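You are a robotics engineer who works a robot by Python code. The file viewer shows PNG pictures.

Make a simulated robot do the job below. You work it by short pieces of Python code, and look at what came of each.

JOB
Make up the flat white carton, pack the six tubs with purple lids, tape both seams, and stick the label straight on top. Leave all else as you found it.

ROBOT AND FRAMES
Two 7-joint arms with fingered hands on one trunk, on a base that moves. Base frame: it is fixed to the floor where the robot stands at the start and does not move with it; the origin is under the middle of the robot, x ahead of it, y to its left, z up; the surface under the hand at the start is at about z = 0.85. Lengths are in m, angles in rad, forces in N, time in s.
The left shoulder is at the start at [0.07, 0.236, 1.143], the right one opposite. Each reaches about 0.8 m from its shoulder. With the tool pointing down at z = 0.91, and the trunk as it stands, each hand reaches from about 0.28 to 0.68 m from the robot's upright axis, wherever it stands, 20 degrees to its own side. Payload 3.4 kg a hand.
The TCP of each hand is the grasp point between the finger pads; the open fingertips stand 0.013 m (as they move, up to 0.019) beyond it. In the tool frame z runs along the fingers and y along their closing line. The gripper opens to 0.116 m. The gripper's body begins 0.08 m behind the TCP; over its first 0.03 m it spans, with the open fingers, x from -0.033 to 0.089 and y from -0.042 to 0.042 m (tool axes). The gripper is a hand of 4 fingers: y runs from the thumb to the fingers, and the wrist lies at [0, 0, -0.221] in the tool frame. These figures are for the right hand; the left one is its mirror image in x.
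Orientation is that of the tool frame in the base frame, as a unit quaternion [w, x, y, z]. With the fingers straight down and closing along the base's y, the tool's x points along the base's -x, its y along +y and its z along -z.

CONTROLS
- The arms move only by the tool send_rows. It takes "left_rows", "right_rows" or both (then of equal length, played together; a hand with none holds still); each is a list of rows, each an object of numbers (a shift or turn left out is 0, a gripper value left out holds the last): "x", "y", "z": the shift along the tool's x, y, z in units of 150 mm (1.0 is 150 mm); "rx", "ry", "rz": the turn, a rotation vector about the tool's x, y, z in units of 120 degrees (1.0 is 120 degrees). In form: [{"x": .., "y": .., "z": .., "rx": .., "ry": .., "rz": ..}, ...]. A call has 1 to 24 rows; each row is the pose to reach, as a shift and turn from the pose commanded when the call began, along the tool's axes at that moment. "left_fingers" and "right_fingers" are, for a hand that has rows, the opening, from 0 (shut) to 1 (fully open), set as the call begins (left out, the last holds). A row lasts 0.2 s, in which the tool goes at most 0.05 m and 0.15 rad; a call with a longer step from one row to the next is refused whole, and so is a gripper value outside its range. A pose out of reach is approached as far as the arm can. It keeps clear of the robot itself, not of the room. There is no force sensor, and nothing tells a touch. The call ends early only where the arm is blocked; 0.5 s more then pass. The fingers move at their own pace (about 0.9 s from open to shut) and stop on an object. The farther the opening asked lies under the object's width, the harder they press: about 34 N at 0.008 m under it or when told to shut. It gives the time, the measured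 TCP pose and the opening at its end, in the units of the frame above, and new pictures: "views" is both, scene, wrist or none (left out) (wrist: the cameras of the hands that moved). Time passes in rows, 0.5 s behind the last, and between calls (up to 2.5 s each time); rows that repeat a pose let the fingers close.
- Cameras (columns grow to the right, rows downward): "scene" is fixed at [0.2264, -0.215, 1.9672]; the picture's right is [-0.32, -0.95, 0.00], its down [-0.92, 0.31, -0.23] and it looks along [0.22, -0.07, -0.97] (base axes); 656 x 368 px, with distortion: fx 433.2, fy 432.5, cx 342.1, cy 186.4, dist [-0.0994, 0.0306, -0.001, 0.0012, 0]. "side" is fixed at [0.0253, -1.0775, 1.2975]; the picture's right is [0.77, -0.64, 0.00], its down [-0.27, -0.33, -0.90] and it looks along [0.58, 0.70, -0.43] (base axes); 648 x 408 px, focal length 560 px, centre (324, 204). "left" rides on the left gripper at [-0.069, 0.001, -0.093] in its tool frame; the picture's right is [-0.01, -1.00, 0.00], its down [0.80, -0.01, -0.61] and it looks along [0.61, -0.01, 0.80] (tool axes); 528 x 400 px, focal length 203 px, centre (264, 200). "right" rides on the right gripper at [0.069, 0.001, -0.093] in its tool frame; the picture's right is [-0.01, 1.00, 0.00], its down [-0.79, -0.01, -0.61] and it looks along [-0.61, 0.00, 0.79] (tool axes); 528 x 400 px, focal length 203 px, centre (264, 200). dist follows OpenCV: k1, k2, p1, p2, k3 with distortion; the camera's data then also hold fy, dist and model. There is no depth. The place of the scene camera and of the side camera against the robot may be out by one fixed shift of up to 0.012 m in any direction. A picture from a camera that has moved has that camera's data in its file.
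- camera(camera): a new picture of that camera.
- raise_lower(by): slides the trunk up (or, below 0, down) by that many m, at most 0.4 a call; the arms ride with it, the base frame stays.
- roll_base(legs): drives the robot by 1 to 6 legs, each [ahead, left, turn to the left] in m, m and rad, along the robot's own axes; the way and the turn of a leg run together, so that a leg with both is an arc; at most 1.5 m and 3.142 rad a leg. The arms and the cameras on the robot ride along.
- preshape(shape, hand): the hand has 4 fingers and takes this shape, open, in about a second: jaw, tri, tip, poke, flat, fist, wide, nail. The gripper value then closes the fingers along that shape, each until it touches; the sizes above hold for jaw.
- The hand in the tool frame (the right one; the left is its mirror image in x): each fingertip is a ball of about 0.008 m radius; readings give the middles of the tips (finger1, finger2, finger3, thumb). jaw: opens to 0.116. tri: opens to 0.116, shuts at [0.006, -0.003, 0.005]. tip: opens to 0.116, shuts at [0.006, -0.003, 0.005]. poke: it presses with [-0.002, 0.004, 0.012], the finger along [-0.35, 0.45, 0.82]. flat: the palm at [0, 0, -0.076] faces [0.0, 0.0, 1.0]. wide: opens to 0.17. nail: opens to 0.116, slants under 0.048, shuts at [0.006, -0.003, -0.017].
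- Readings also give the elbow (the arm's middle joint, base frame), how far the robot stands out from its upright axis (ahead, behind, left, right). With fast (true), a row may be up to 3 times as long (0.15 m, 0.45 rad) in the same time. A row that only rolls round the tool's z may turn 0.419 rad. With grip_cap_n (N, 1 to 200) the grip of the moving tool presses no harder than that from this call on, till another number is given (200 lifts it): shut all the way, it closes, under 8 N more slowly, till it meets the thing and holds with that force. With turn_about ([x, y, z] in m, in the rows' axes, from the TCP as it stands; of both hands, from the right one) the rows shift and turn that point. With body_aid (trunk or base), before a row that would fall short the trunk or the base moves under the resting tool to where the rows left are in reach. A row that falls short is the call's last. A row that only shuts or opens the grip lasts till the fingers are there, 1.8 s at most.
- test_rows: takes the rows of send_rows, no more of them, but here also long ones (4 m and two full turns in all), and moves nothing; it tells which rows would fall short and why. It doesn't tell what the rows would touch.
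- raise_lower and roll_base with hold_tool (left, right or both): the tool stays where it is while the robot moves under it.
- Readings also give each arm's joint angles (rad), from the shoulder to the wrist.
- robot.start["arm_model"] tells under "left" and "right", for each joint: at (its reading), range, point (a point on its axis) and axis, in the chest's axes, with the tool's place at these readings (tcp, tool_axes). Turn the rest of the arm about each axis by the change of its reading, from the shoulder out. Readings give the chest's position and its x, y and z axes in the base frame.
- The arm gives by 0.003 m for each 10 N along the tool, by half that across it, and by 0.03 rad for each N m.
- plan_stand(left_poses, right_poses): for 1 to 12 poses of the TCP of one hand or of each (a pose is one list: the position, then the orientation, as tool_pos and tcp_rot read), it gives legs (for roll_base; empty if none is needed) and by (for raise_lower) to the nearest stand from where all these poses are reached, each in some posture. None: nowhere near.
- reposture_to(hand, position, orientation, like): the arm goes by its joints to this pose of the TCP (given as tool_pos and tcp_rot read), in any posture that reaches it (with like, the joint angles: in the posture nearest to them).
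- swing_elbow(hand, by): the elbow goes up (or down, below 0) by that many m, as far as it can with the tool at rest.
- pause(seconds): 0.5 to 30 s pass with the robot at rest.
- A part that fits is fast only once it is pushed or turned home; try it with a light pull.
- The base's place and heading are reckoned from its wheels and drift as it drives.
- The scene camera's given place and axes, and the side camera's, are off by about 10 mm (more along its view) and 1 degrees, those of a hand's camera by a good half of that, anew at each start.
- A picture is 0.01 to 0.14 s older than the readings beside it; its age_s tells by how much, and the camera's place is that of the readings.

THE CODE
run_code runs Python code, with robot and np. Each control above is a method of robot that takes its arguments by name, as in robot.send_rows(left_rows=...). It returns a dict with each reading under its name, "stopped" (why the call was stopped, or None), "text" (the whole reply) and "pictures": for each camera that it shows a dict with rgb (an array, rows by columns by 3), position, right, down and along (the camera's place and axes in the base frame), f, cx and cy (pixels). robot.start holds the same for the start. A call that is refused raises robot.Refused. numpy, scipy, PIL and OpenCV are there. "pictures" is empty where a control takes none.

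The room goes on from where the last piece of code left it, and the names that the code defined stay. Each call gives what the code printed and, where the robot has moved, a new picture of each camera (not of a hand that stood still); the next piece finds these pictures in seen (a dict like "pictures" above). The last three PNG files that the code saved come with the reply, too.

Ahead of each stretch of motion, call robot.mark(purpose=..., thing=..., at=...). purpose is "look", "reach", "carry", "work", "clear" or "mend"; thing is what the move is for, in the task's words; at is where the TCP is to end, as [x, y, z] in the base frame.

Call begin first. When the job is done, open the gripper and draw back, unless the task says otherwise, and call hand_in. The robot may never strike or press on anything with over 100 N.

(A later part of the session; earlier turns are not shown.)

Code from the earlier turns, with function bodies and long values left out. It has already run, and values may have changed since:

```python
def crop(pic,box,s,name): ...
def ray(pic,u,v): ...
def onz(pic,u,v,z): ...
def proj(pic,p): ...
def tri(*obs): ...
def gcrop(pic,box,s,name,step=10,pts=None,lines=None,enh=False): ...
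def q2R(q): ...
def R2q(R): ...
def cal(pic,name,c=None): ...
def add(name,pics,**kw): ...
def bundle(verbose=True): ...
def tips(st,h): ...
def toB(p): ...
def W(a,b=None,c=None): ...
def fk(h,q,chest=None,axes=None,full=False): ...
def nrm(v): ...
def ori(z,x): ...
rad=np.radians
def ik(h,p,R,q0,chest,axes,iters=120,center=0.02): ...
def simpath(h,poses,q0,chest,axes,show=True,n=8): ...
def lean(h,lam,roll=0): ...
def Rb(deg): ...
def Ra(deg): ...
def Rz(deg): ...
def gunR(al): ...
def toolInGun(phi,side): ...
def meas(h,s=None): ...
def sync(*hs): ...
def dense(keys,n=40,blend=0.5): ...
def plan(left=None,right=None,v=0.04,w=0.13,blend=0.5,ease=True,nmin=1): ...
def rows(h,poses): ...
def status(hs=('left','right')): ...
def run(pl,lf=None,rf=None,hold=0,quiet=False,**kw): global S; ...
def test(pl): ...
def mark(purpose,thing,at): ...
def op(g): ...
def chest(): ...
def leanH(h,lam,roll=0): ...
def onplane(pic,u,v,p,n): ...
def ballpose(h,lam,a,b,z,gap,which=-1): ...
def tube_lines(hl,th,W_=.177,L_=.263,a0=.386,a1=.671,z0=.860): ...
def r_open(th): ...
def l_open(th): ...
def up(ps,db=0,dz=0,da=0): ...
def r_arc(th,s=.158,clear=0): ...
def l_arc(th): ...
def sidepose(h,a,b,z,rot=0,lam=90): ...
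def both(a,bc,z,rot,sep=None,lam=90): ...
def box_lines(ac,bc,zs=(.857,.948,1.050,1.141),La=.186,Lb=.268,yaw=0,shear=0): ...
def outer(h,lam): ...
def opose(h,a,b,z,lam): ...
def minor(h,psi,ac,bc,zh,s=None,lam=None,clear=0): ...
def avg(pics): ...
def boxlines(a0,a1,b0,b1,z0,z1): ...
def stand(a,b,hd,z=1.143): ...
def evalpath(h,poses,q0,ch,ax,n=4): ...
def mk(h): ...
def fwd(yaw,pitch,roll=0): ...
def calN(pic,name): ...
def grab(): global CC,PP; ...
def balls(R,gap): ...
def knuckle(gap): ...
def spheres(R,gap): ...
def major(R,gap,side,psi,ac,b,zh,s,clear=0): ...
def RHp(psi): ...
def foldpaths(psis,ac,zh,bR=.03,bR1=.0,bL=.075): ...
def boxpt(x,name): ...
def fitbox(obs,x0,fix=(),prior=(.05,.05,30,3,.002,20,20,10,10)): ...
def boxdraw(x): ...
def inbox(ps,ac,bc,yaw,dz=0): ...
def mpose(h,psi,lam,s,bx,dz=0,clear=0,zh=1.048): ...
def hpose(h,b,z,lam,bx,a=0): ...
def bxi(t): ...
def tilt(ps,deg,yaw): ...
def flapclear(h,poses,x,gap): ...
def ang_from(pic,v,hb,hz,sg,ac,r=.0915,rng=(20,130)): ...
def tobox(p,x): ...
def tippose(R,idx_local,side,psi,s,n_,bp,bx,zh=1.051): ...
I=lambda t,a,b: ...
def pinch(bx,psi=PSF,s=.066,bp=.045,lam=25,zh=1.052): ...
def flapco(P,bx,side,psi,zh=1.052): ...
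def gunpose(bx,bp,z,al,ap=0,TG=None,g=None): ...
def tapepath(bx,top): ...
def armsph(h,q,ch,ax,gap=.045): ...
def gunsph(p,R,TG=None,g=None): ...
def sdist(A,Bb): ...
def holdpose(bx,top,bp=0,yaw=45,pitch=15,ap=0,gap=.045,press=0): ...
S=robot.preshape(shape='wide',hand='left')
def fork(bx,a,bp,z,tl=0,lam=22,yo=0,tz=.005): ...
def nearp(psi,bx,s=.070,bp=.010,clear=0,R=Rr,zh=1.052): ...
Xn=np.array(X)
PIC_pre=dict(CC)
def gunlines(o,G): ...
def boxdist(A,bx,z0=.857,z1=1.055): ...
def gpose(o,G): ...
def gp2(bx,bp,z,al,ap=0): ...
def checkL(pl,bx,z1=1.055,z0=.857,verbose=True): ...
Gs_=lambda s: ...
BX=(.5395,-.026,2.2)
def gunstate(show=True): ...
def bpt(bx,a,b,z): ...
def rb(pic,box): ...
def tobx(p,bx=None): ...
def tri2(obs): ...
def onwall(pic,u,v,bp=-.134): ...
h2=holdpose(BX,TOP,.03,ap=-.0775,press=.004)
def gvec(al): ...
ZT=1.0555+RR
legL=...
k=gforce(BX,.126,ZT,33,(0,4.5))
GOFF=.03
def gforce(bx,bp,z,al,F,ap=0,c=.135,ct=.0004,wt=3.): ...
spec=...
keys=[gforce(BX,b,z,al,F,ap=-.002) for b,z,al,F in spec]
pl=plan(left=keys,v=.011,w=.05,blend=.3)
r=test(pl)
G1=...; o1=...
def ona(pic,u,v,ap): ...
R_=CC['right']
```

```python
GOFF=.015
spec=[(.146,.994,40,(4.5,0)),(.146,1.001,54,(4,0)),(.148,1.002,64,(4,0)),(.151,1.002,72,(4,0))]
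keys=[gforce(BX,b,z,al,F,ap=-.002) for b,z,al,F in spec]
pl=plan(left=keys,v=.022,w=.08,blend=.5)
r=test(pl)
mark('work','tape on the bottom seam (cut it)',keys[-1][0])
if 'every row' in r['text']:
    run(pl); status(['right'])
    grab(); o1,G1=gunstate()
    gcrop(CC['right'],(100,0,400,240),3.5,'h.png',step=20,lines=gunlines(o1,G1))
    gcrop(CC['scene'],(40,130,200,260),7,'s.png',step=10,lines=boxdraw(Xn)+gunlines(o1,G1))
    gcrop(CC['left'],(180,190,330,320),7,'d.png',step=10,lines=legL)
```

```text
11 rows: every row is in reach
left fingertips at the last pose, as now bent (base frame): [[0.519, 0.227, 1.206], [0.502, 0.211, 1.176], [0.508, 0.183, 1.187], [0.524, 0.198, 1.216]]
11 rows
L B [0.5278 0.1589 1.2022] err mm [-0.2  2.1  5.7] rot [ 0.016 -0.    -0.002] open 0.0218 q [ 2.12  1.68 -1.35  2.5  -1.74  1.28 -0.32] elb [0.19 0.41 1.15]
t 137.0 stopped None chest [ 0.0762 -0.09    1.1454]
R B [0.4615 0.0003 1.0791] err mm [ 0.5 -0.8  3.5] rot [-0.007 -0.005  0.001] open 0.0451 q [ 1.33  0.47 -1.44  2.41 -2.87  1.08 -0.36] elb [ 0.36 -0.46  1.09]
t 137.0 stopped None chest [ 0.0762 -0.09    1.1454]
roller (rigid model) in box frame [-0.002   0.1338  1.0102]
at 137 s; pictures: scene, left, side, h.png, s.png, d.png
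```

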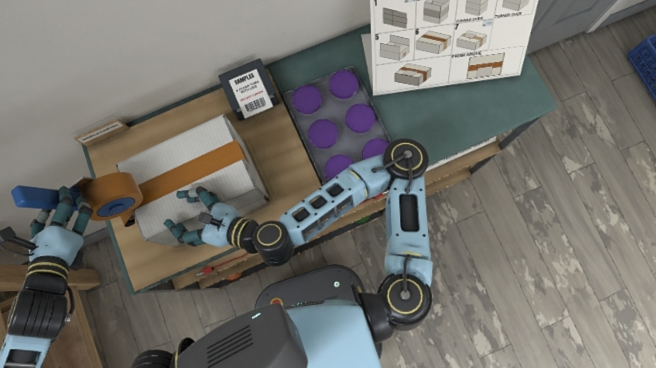

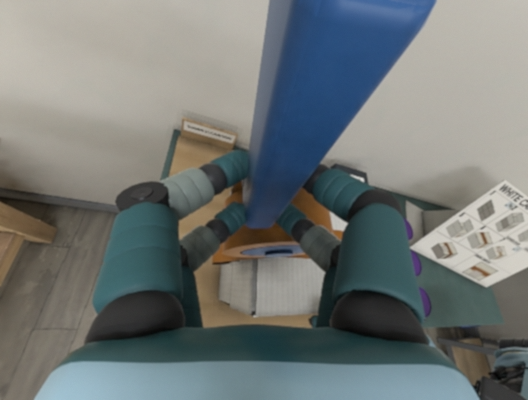

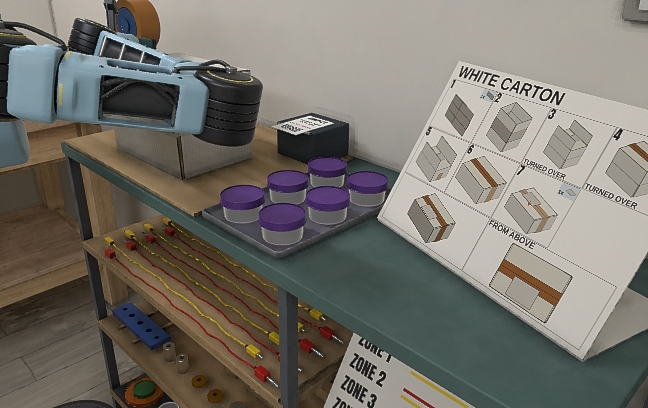

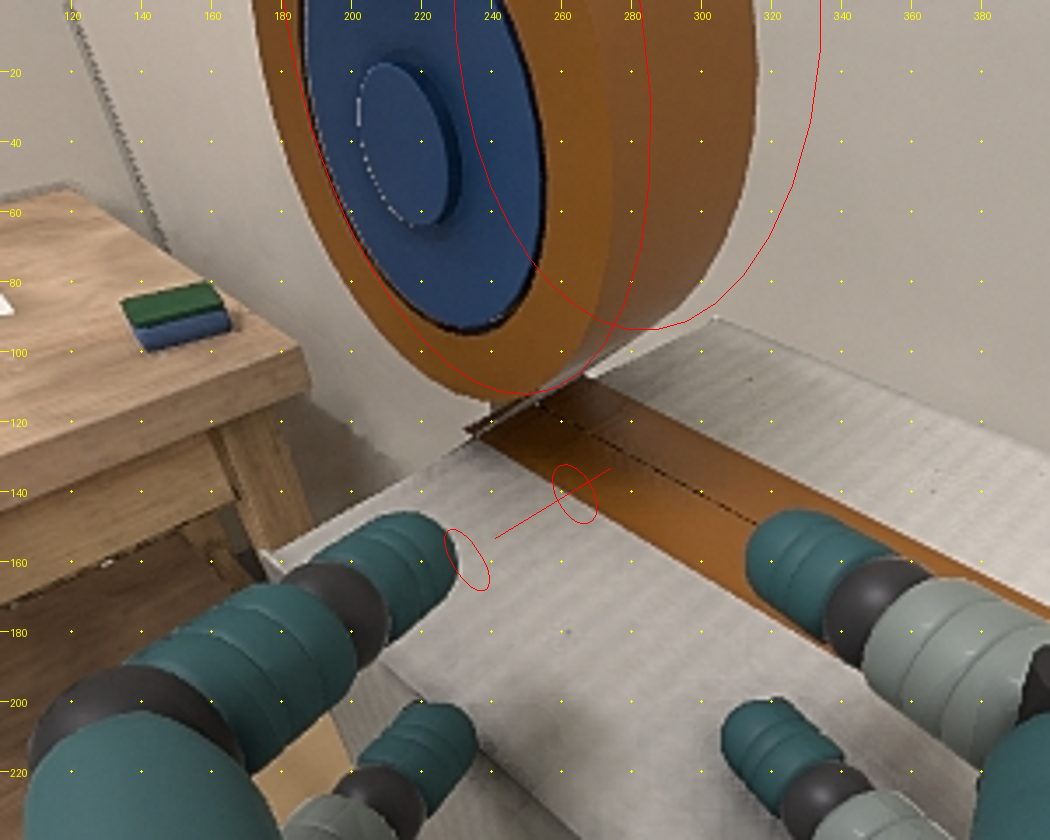

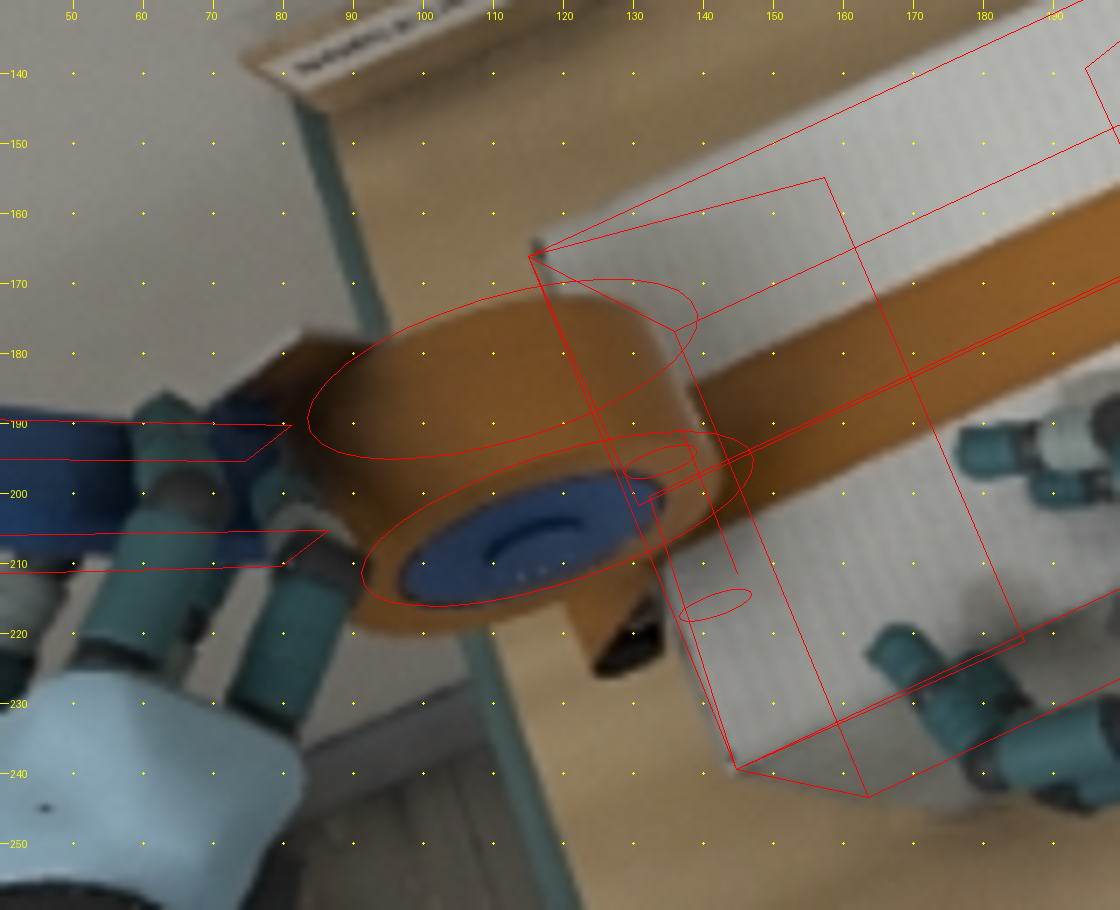

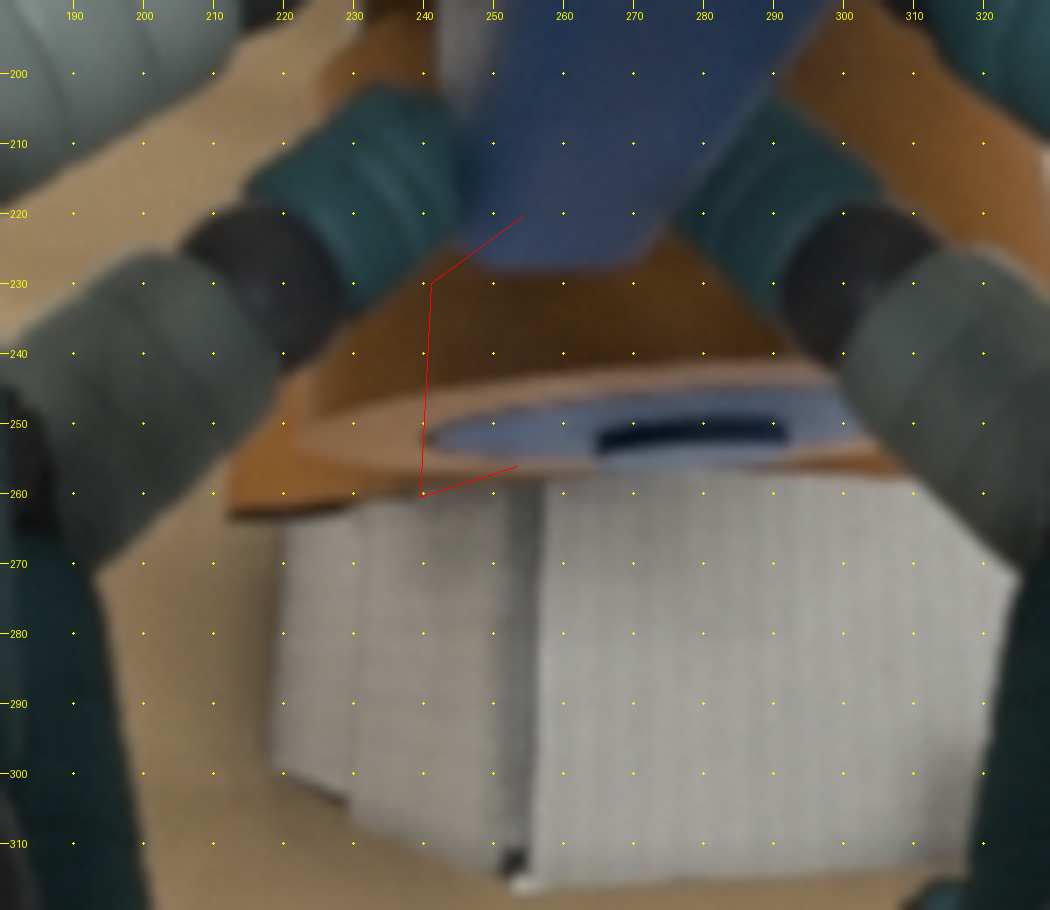

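```python
p,res=tri2([(CC['left'],220.5,263),(CC['scene'],129,222.5)]); print('roller end',np.round(tobx(p),4),res)
p2,res=tri2([(CC['right'],215,41),(CC['scene'],116,208),(CC['left'],278,254)]); print('hub',np.round(tobx(p2),4),res)
print(np.round(ona(CC['scene'],129,222.5,-.027),4))
gcrop(CC['scene'],(110,200,150,240),24,'s.png',step=5,enh=True)
gcrop(CC['right'],(215,90,285,140),15,'h.png',step=5,enh=True)
gcrop(PIC_pre['scene'],(185,90,235,130),22,'d.png',step=5,enh=True)
```

```text
roller end [-0.0296  0.1667  1.0088] [array([ 0.3, -0.7]), array([0. , 0.4])]
hub [-0.0287  0.1355  1.124 ] [array([-1.1,  0.6]), array([0.1, 0.4]), array([ 0.7, -1.6])]
[-0.027   0.1684  1.0039]
at 137 s; pictures: s.png, h.png, d.png
```

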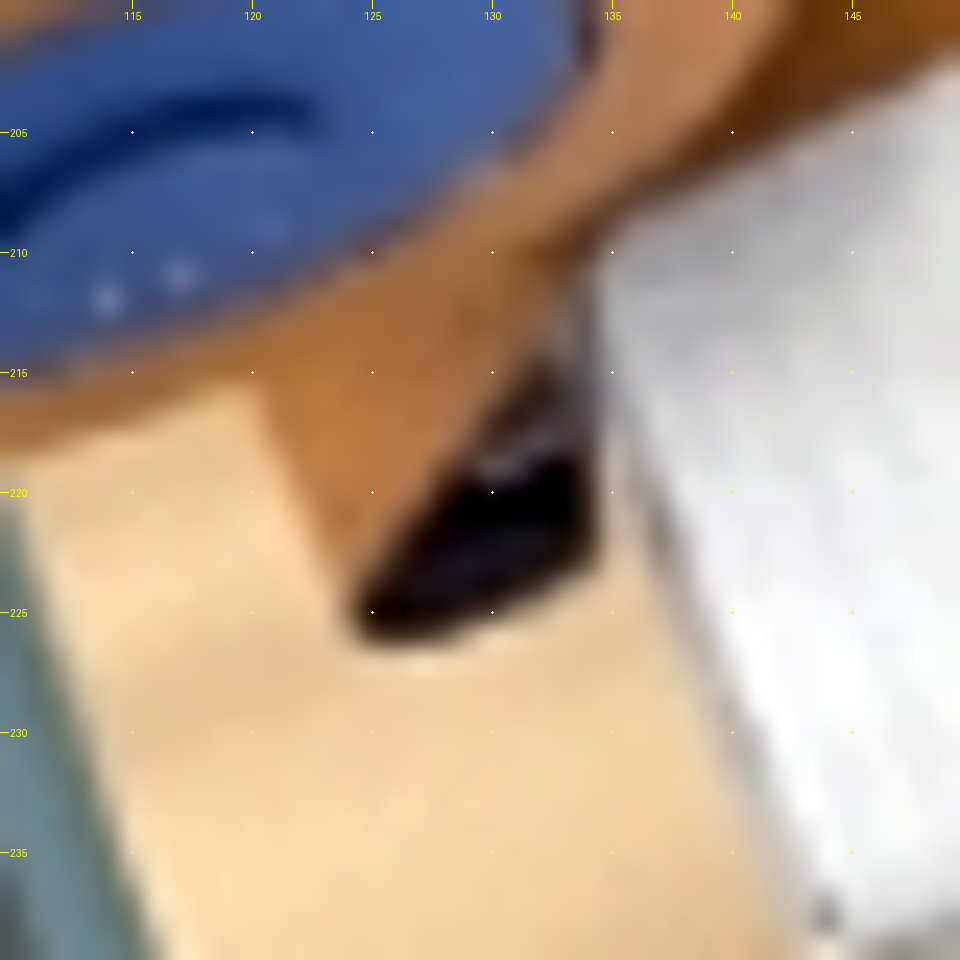

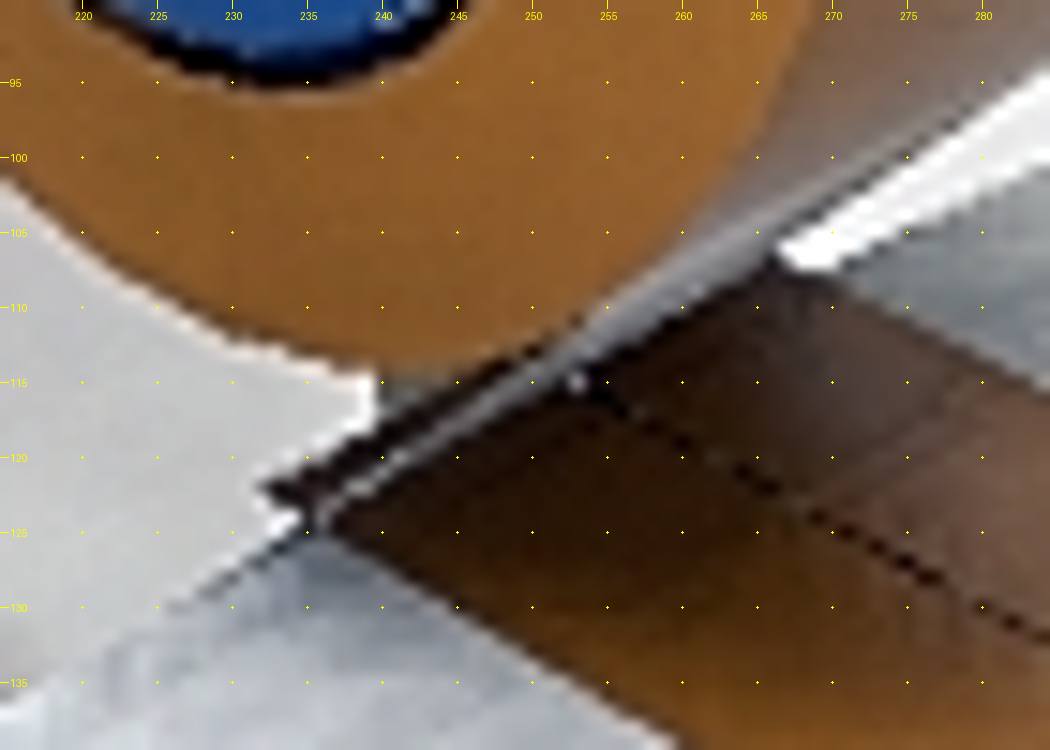

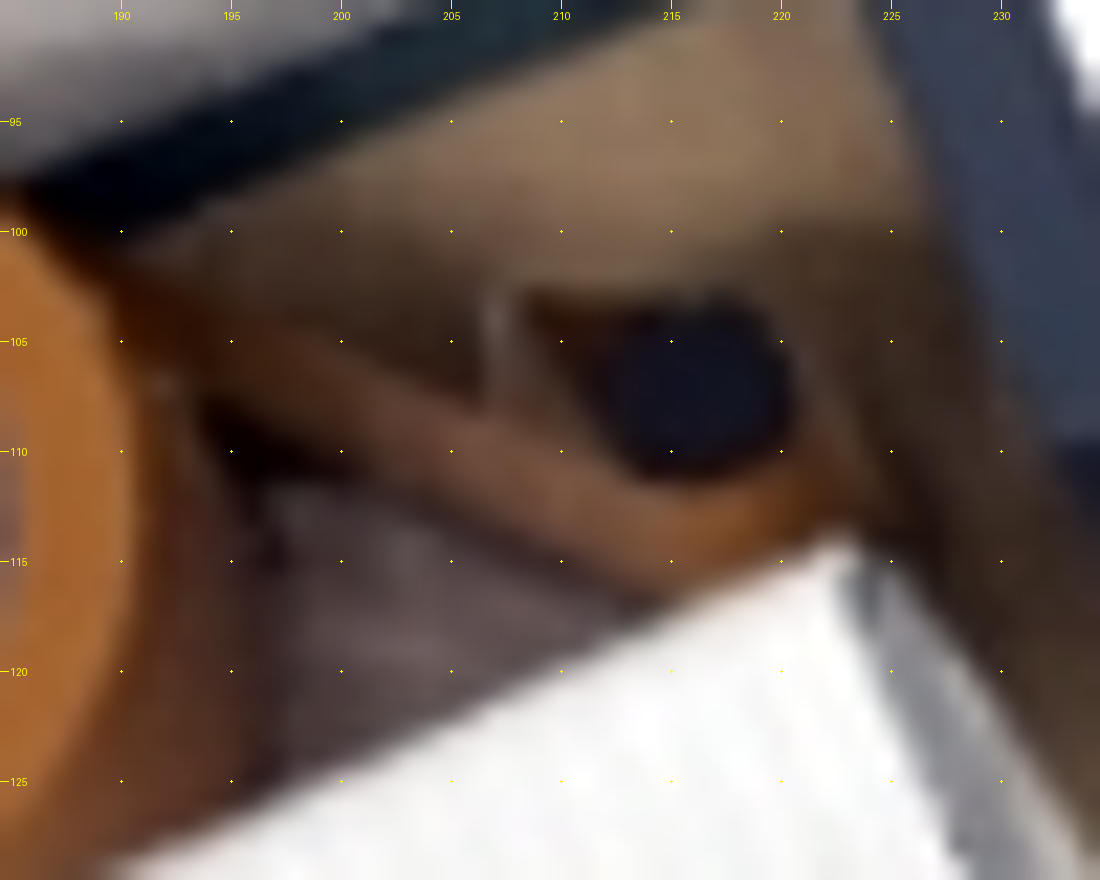

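```python
k=gforce(BX,.185,1.015,70,(0,0),ap=-.002)
mark('clear','tape gun',k[0])
pl=plan(left=[k],v=.012,w=.05); r=test(pl)
run(pl); status(['right'])
grab(); o1,G1=gunstate()
gcrop(CC['right'],(100,0,400,240),3.5,'h.png',step=20,lines=gunlines(o1,G1))
gcrop(CC['scene'],(70,170,160,250),12,'s.png',step=10)
gcrop(CC['left'],(180,190,330,320),7,'d.png',step=10,lines=legL)
```

```text
5 rows: every row is in reach
left fingertips at the last pose, as now bent (base frame): [[0.513, 0.268, 1.219], [0.497, 0.258, 1.186], [0.501, 0.229, 1.197], [0.519, 0.238, 1.227]]
5 rows
L B [0.528  0.1986 1.2104] err mm [ 1.6 -0.6  2.2] rot [-0.008  0.001 -0.001] open 0.0224 q [ 2.18  1.77 -1.36  2.44 -1.66  1.3  -0.51] elb [0.17 0.41 1.14]
t 138.8 stopped None chest [ 0.0753 -0.0905  1.1444]
R B [0.461  0.0001 1.0798] err mm [ 0.1 -1.   4.2] rot [-0.006 -0.006 -0.001] open 0.0447 q [ 1.33  0.47 -1.43  2.41 -2.86  1.08 -0.36] elb [ 0.36 -0.46  1.09]
t 138.8 stopped None chest [ 0.0753 -0.0905  1.1444]
roller (rigid model) in box frame [-0.0007  0.1823  1.0163]
at 139 s; pictures: scene, left, side, h.png, s.png, d.png
```

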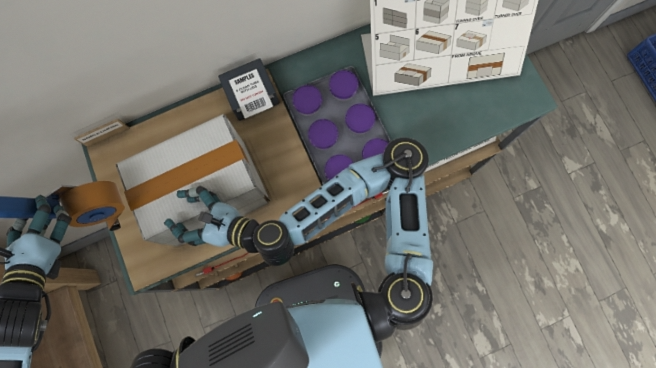

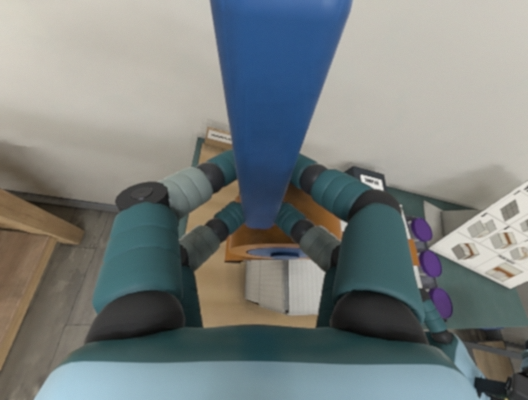

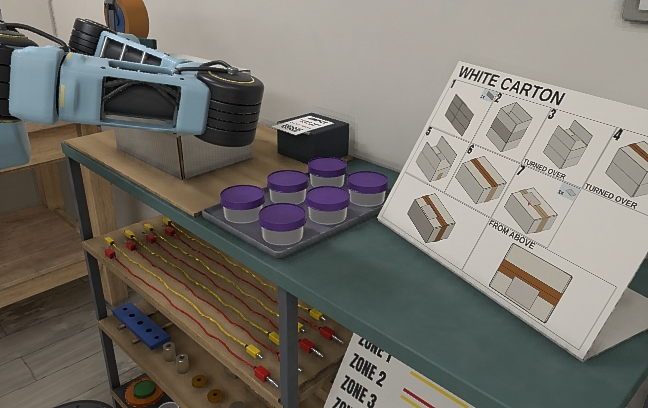

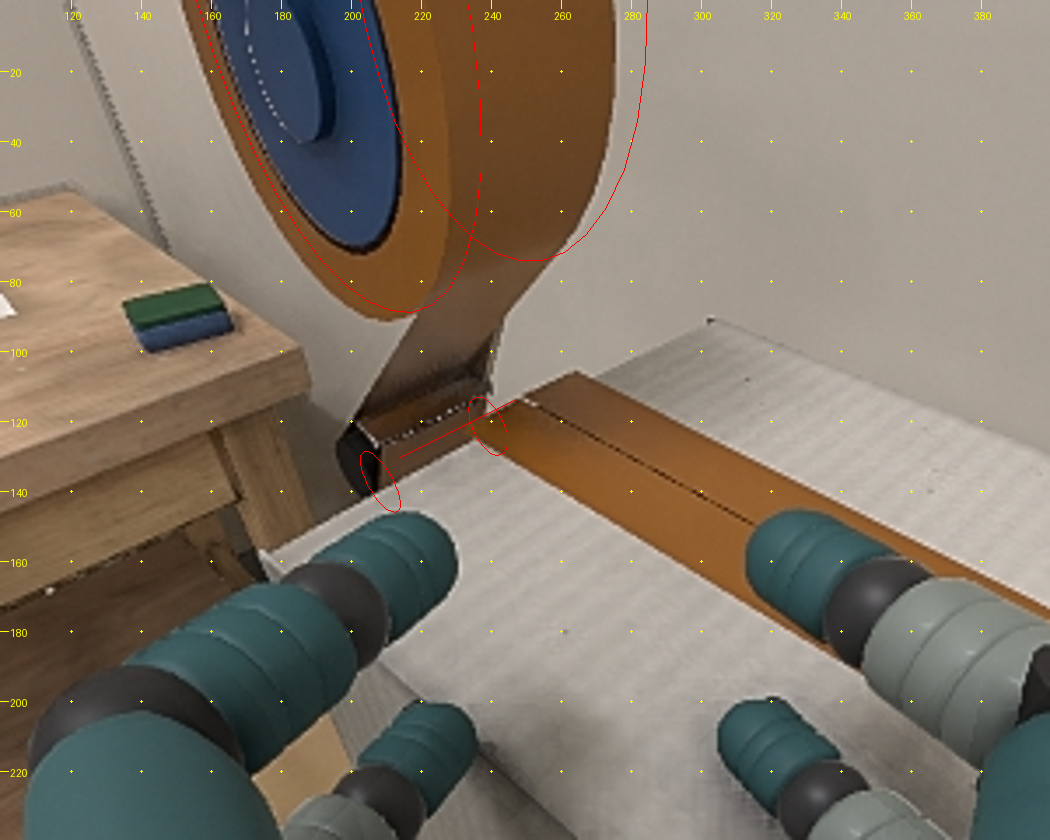

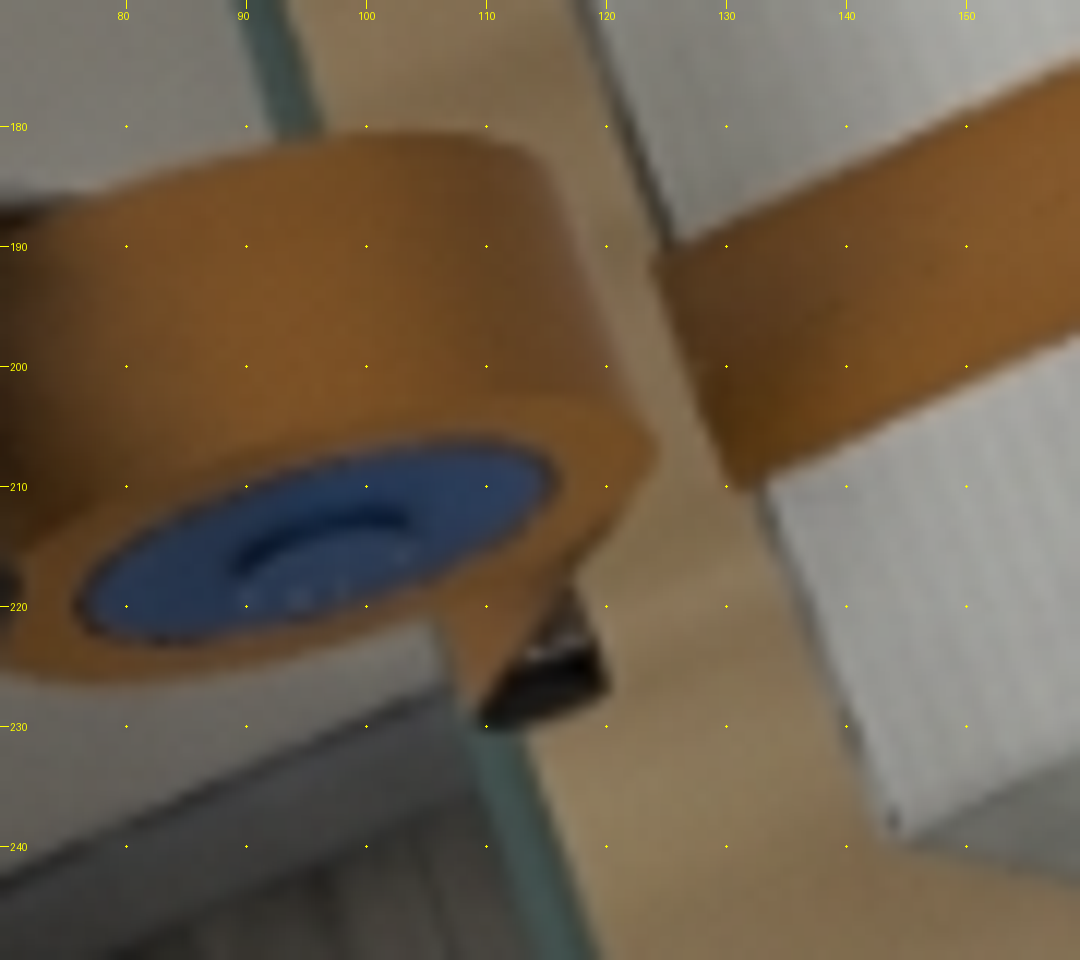

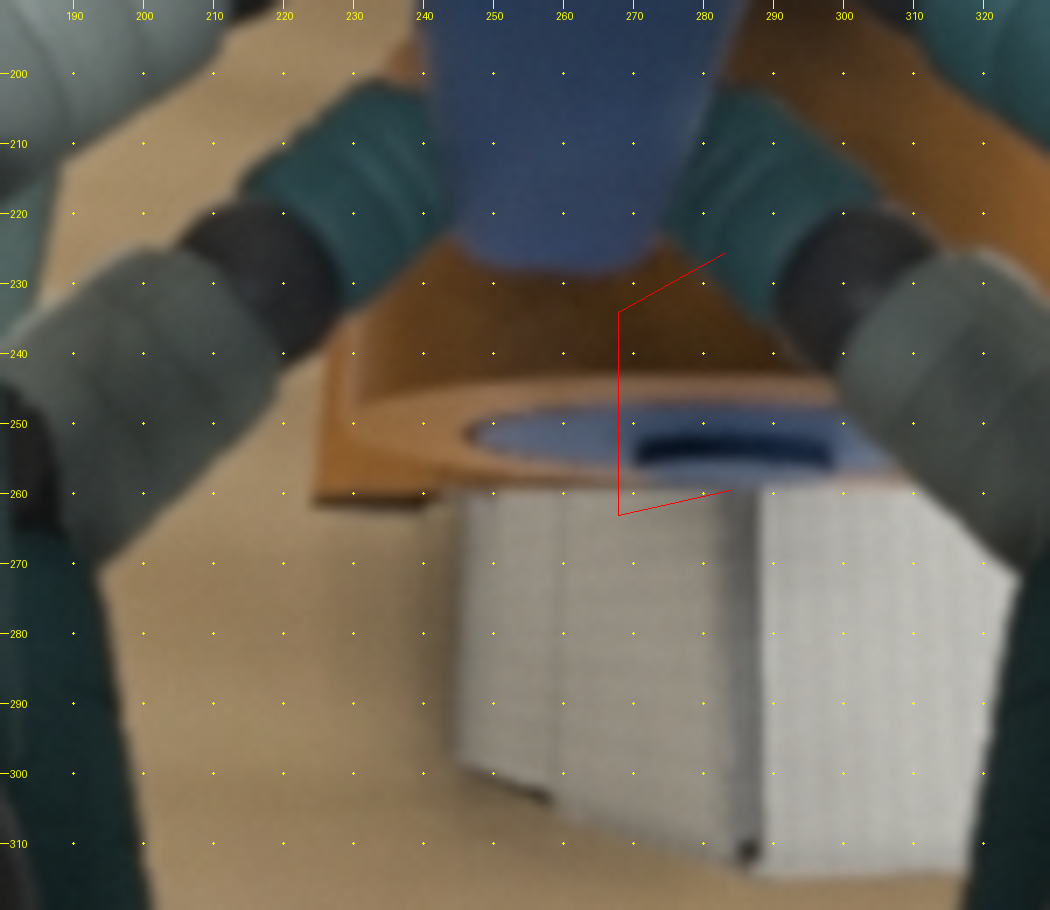

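```python
k=gforce(BX,.195,1.04,64,(0,0),ap=.06)
mark('carry','tape gun (back to its place)',k[0])
pl=plan(left=[k],v=.025,w=.08)
run(pl)
grab(); o1,G1=gunstate()
gcrop(CC['left'],(180,220,360,340),6,'d.png',step=10,lines=legL)
```

```text
4 rows
L B [0.587  0.232  1.2289] err mm [-0.1  0.3  1. ] rot [ 0.002 -0.003  0.001] open 0.0225 q [ 2.11  1.68 -1.4   2.17 -1.66  1.17 -0.6 ] elb [0.19 0.41 1.15]
t 140.1 stopped None chest [ 0.0757 -0.0905  1.1443]
roller (rigid model) in box frame [0.0605 0.1944 1.0399]
at 140 s; pictures: scene, left, side, d.png
```

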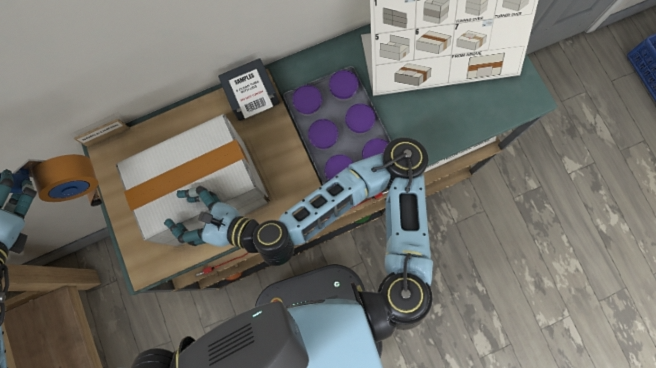

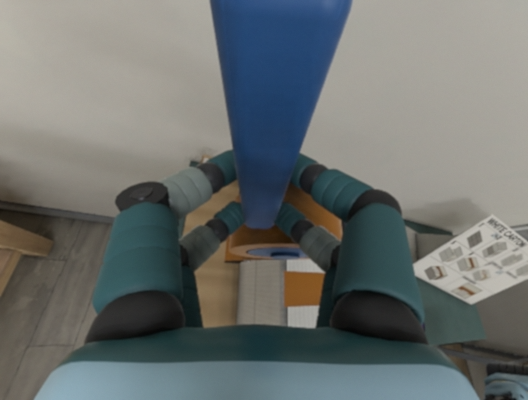

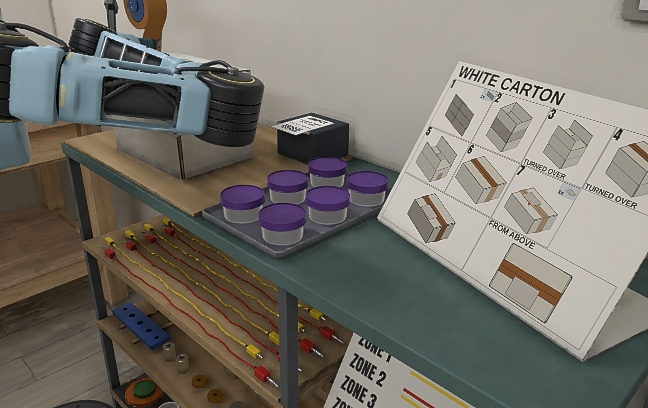

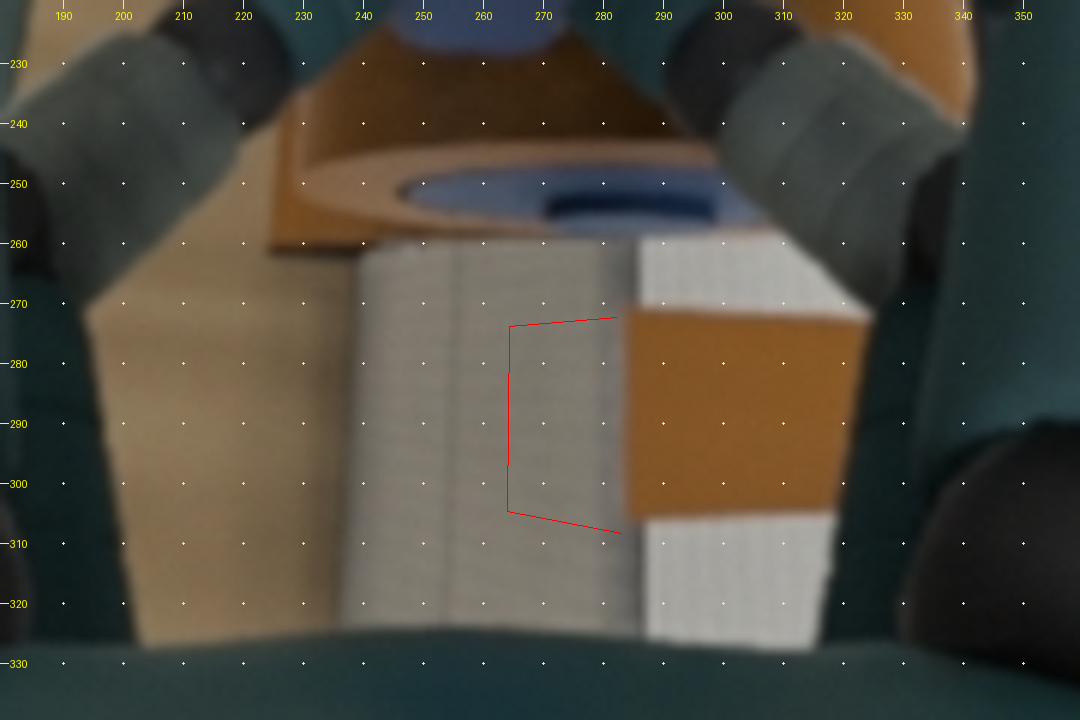

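```python
GOFF=-.065
def redge():
    "left edge of the roller's near end in the left picture (tells the gun's turn in the grip)"
    a=PP['left']['rgb'].astype(float); row=a[255:259,200:280].mean(0); return row
keys=[gforce(BX,.15,1.09,58,(0,0),ap=.02),gforce(BX,.10,1.082,54,(0,0),ap=.003),gforce(BX,.097,ZT,52,(0,0),ap=.003),gforce(BX,.097,ZT,52,(0,7),ap=.003)]
pl=plan(left=keys,v=.025,w=.08,blend=.4)
checkL({'left':pl['left']},BX)
mark('mend','tape leg on the left end wall',keys[-1][0])
r=test(pl)
if 'every row' in r['text']:
    run(pl,hold=2)
    grab(); o1,G1=gunstate()
    gcrop(CC['right'],(180,30,400,200),5,'h.png',step=10,lines=gunlines(o1,G1))
    gcrop(CC['left'],(180,220,360,340),6,'d.png',step=10,lines=gunlines(o1,G1)+legL)
```

```text
0 e0.000 [ 2.12  1.67 -1.38  2.17 -1.63  1.18 -0.57] gun-box (0.024, 4) arm-box (0.189, 23) gun-R (0.138, 3, 23) L-R (0.2, 0, 28) amax 0.643 zmin 1.040
1 e0.000 [ 2.14  1.67 -1.34  2.19 -1.58  1.2  -0.5 ] gun-box (0.017, 0) arm-box (0.198, 17) gun-R (0.127, 4, 23) L-R (0.2, 0, 28) amax 0.629 zmin 1.062
2 e0.000 [ 2.17  1.67 -1.3   2.21 -1.54  1.22 -0.42] gun-box (0.027, 0) arm-box (0.203, 17) gun-R (0.103, 2, 23) L-R (0.2, 0, 28) amax 0.614 zmin 1.082
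3 e0.000 [ 2.16  1.68 -1.3   2.29 -1.55  1.2  -0.31] gun-box (0.025, 0) arm-box (0.188, 17) gun-R (0.078, 4, 17) L-R (0.2, 0, 28) amax 0.604 zmin 1.080
4 e0.000 [ 2.14  1.72 -1.31  2.37 -1.57  1.14 -0.23] gun-box (0.016, 0) arm-box (0.169, 17) gun-R (0.057, 4, 17) L-R (0.19, 17, 23) amax 0.598 zmin 1.071
5 e0.000 [ 2.12  1.74 -1.31  2.39 -1.59  1.14 -0.25] gun-box (0.0, 0) arm-box (0.16, 17) gun-R (0.06, 4, 17) L-R (0.183, 23, 23) amax 0.598 zmin 1.055
6 e0.000 [ 2.12  1.73 -1.3   2.39 -1.6   1.16 -0.27] gun-box (-0.004, 0) arm-box (0.159, 17) gun-R (0.064, 4, 17) L-R (0.182, 23, 23) amax 0.598 zmin 1.051
7 rows: every row is in reach
left fingertips at the last pose, as now bent (base frame): [[0.523, 0.242, 1.239], [0.507, 0.221, 1.211], [0.51, 0.197, 1.231], [0.526, 0.218, 1.256]]
9 rows
L B [0.5314 0.1688 1.239 ] err mm [-1.1 -0.8  3.7] rot [-0.016 -0.001  0.004] open 0.0227 q [ 2.13  1.73 -1.3   2.4  -1.59  1.16 -0.25] elb [0.18 0.41 1.14]
t 142.0 stopped None chest [ 0.0748 -0.0905  1.1445]
roller (rigid model) in box frame [0.0024 0.0935 1.0681]
at 142 s; pictures: scene, left, side, h.png, d.png
```

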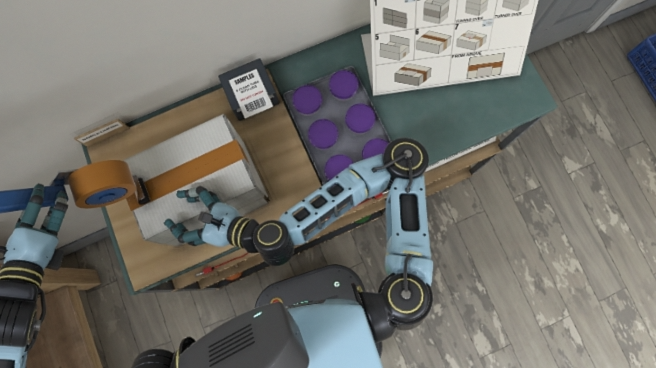

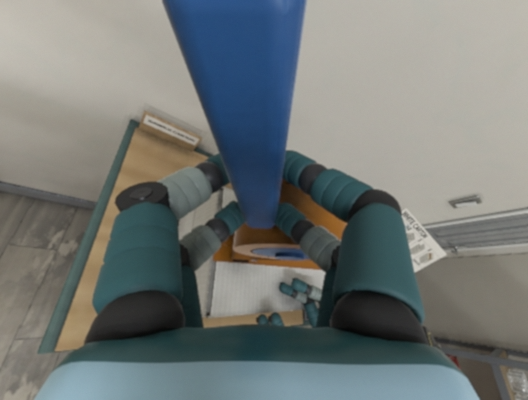

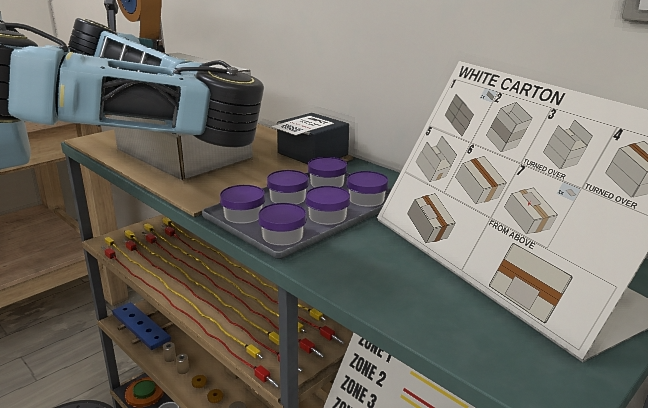

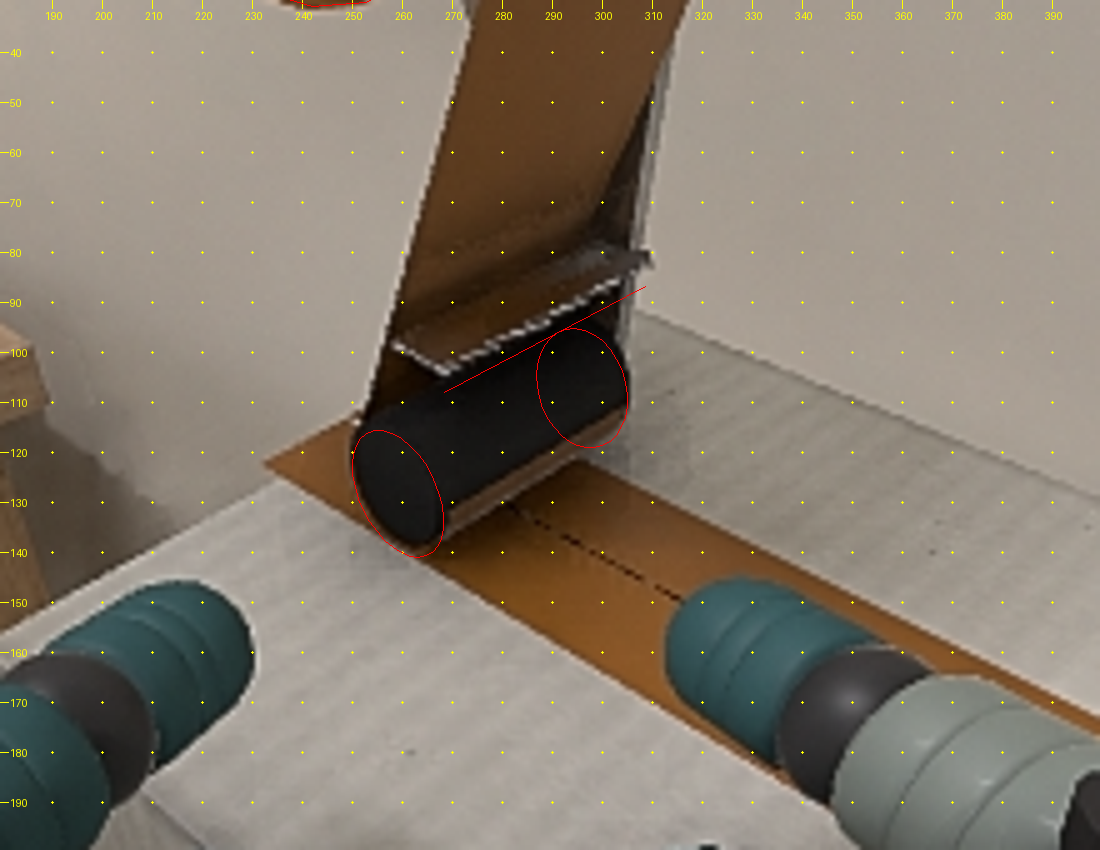

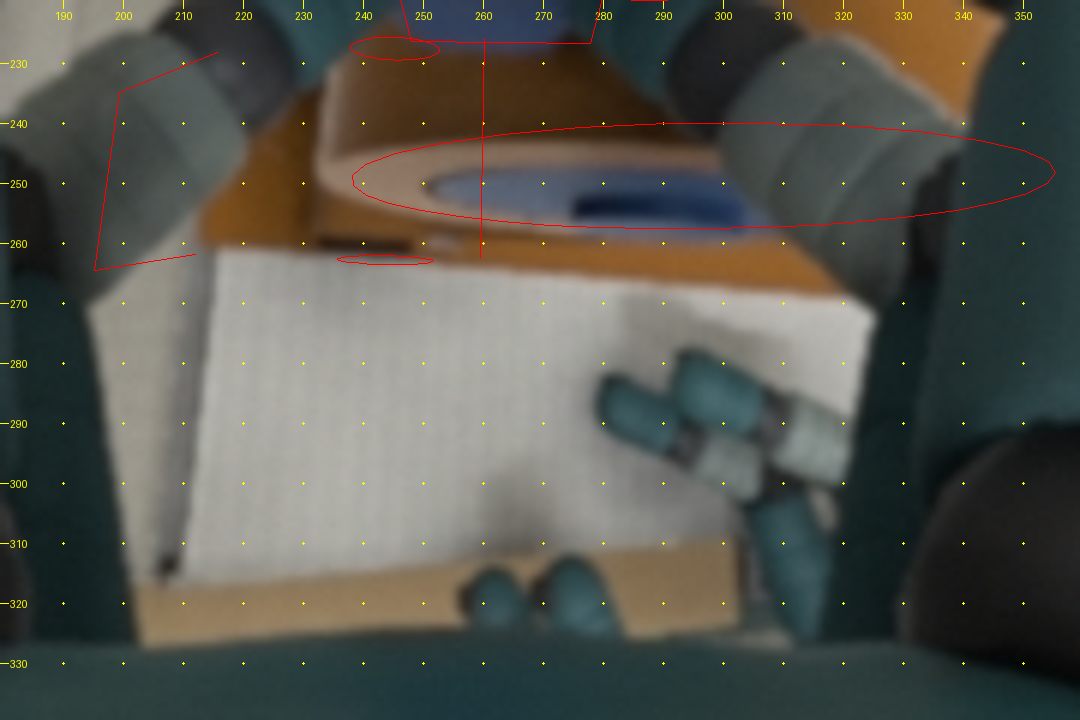

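```python
spec=[(.114,ZT,45,(0,6.)),(.130,ZT,39,(0,5.)),(.143,1.063,36,(0,3.)),(.151,1.055,34,(0,1.5)),(.149,1.048,33,(1,.5)),(.146,1.046,32,(7.5,.5))]
keys=[gforce(BX,b,z,al,F,ap=.002) for b,z,al,F in spec]
pl=plan(left=keys,right=[up(h2,dz=-.003)]*6,v=.013,w=.055,blend=.3)
r=test(pl)
if 'every row' in r['text']:
    run(pl,hold=1)
    grab(); o1,G1=gunstate()
    gcrop(CC['right'],(170,50,320,170),7,'h.png',step=10,lines=gunlines(o1,G1))
    gcrop(CC['left'],(180,220,360,340),6,'d.png',step=10,lines=gunlines(o1,G1)+legL)
    gcrop(CC['scene'],(70,170,160,250),12,'s.png',step=10)
```

```text
14 rows: every row is in reach
left fingertips at the last pose, as now bent (base frame): [[0.51, 0.338, 1.163], [0.496, 0.306, 1.151], [0.495, 0.296, 1.181], [0.51, 0.329, 1.192]]
right fingertips at the last pose, as now bent (base frame): [[0.49, 0.033, 1.094], [0.485, 0.026, 1.057], [0.436, 0.063, 1.057], [0.442, 0.071, 1.094]]
15 rows
L B [0.5269 0.2729 1.1752] err mm [-0.8  4.3  2.5] rot [ 0.014 -0.002  0.007] open 0.0228 q [ 2.23  2.25 -1.68  2.3  -1.2   0.8  -0.66] elb [0.07 0.38 1.06]
R B [0.4589 0.0008 1.0798] err mm [-2.1 -0.2  5.2] rot [-0.009 -0.008  0.004] open 0.0448 q [ 1.33  0.47 -1.44  2.42 -2.87  1.08 -0.36] elb [ 0.36 -0.46  1.09]
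t 145.2 stopped None chest [ 0.076  -0.0885  1.1458]
roller (rigid model) in box frame [0.0027 0.1243 1.0807]
at 145 s; pictures: scene, left, side, h.png, d.png, s.png
```

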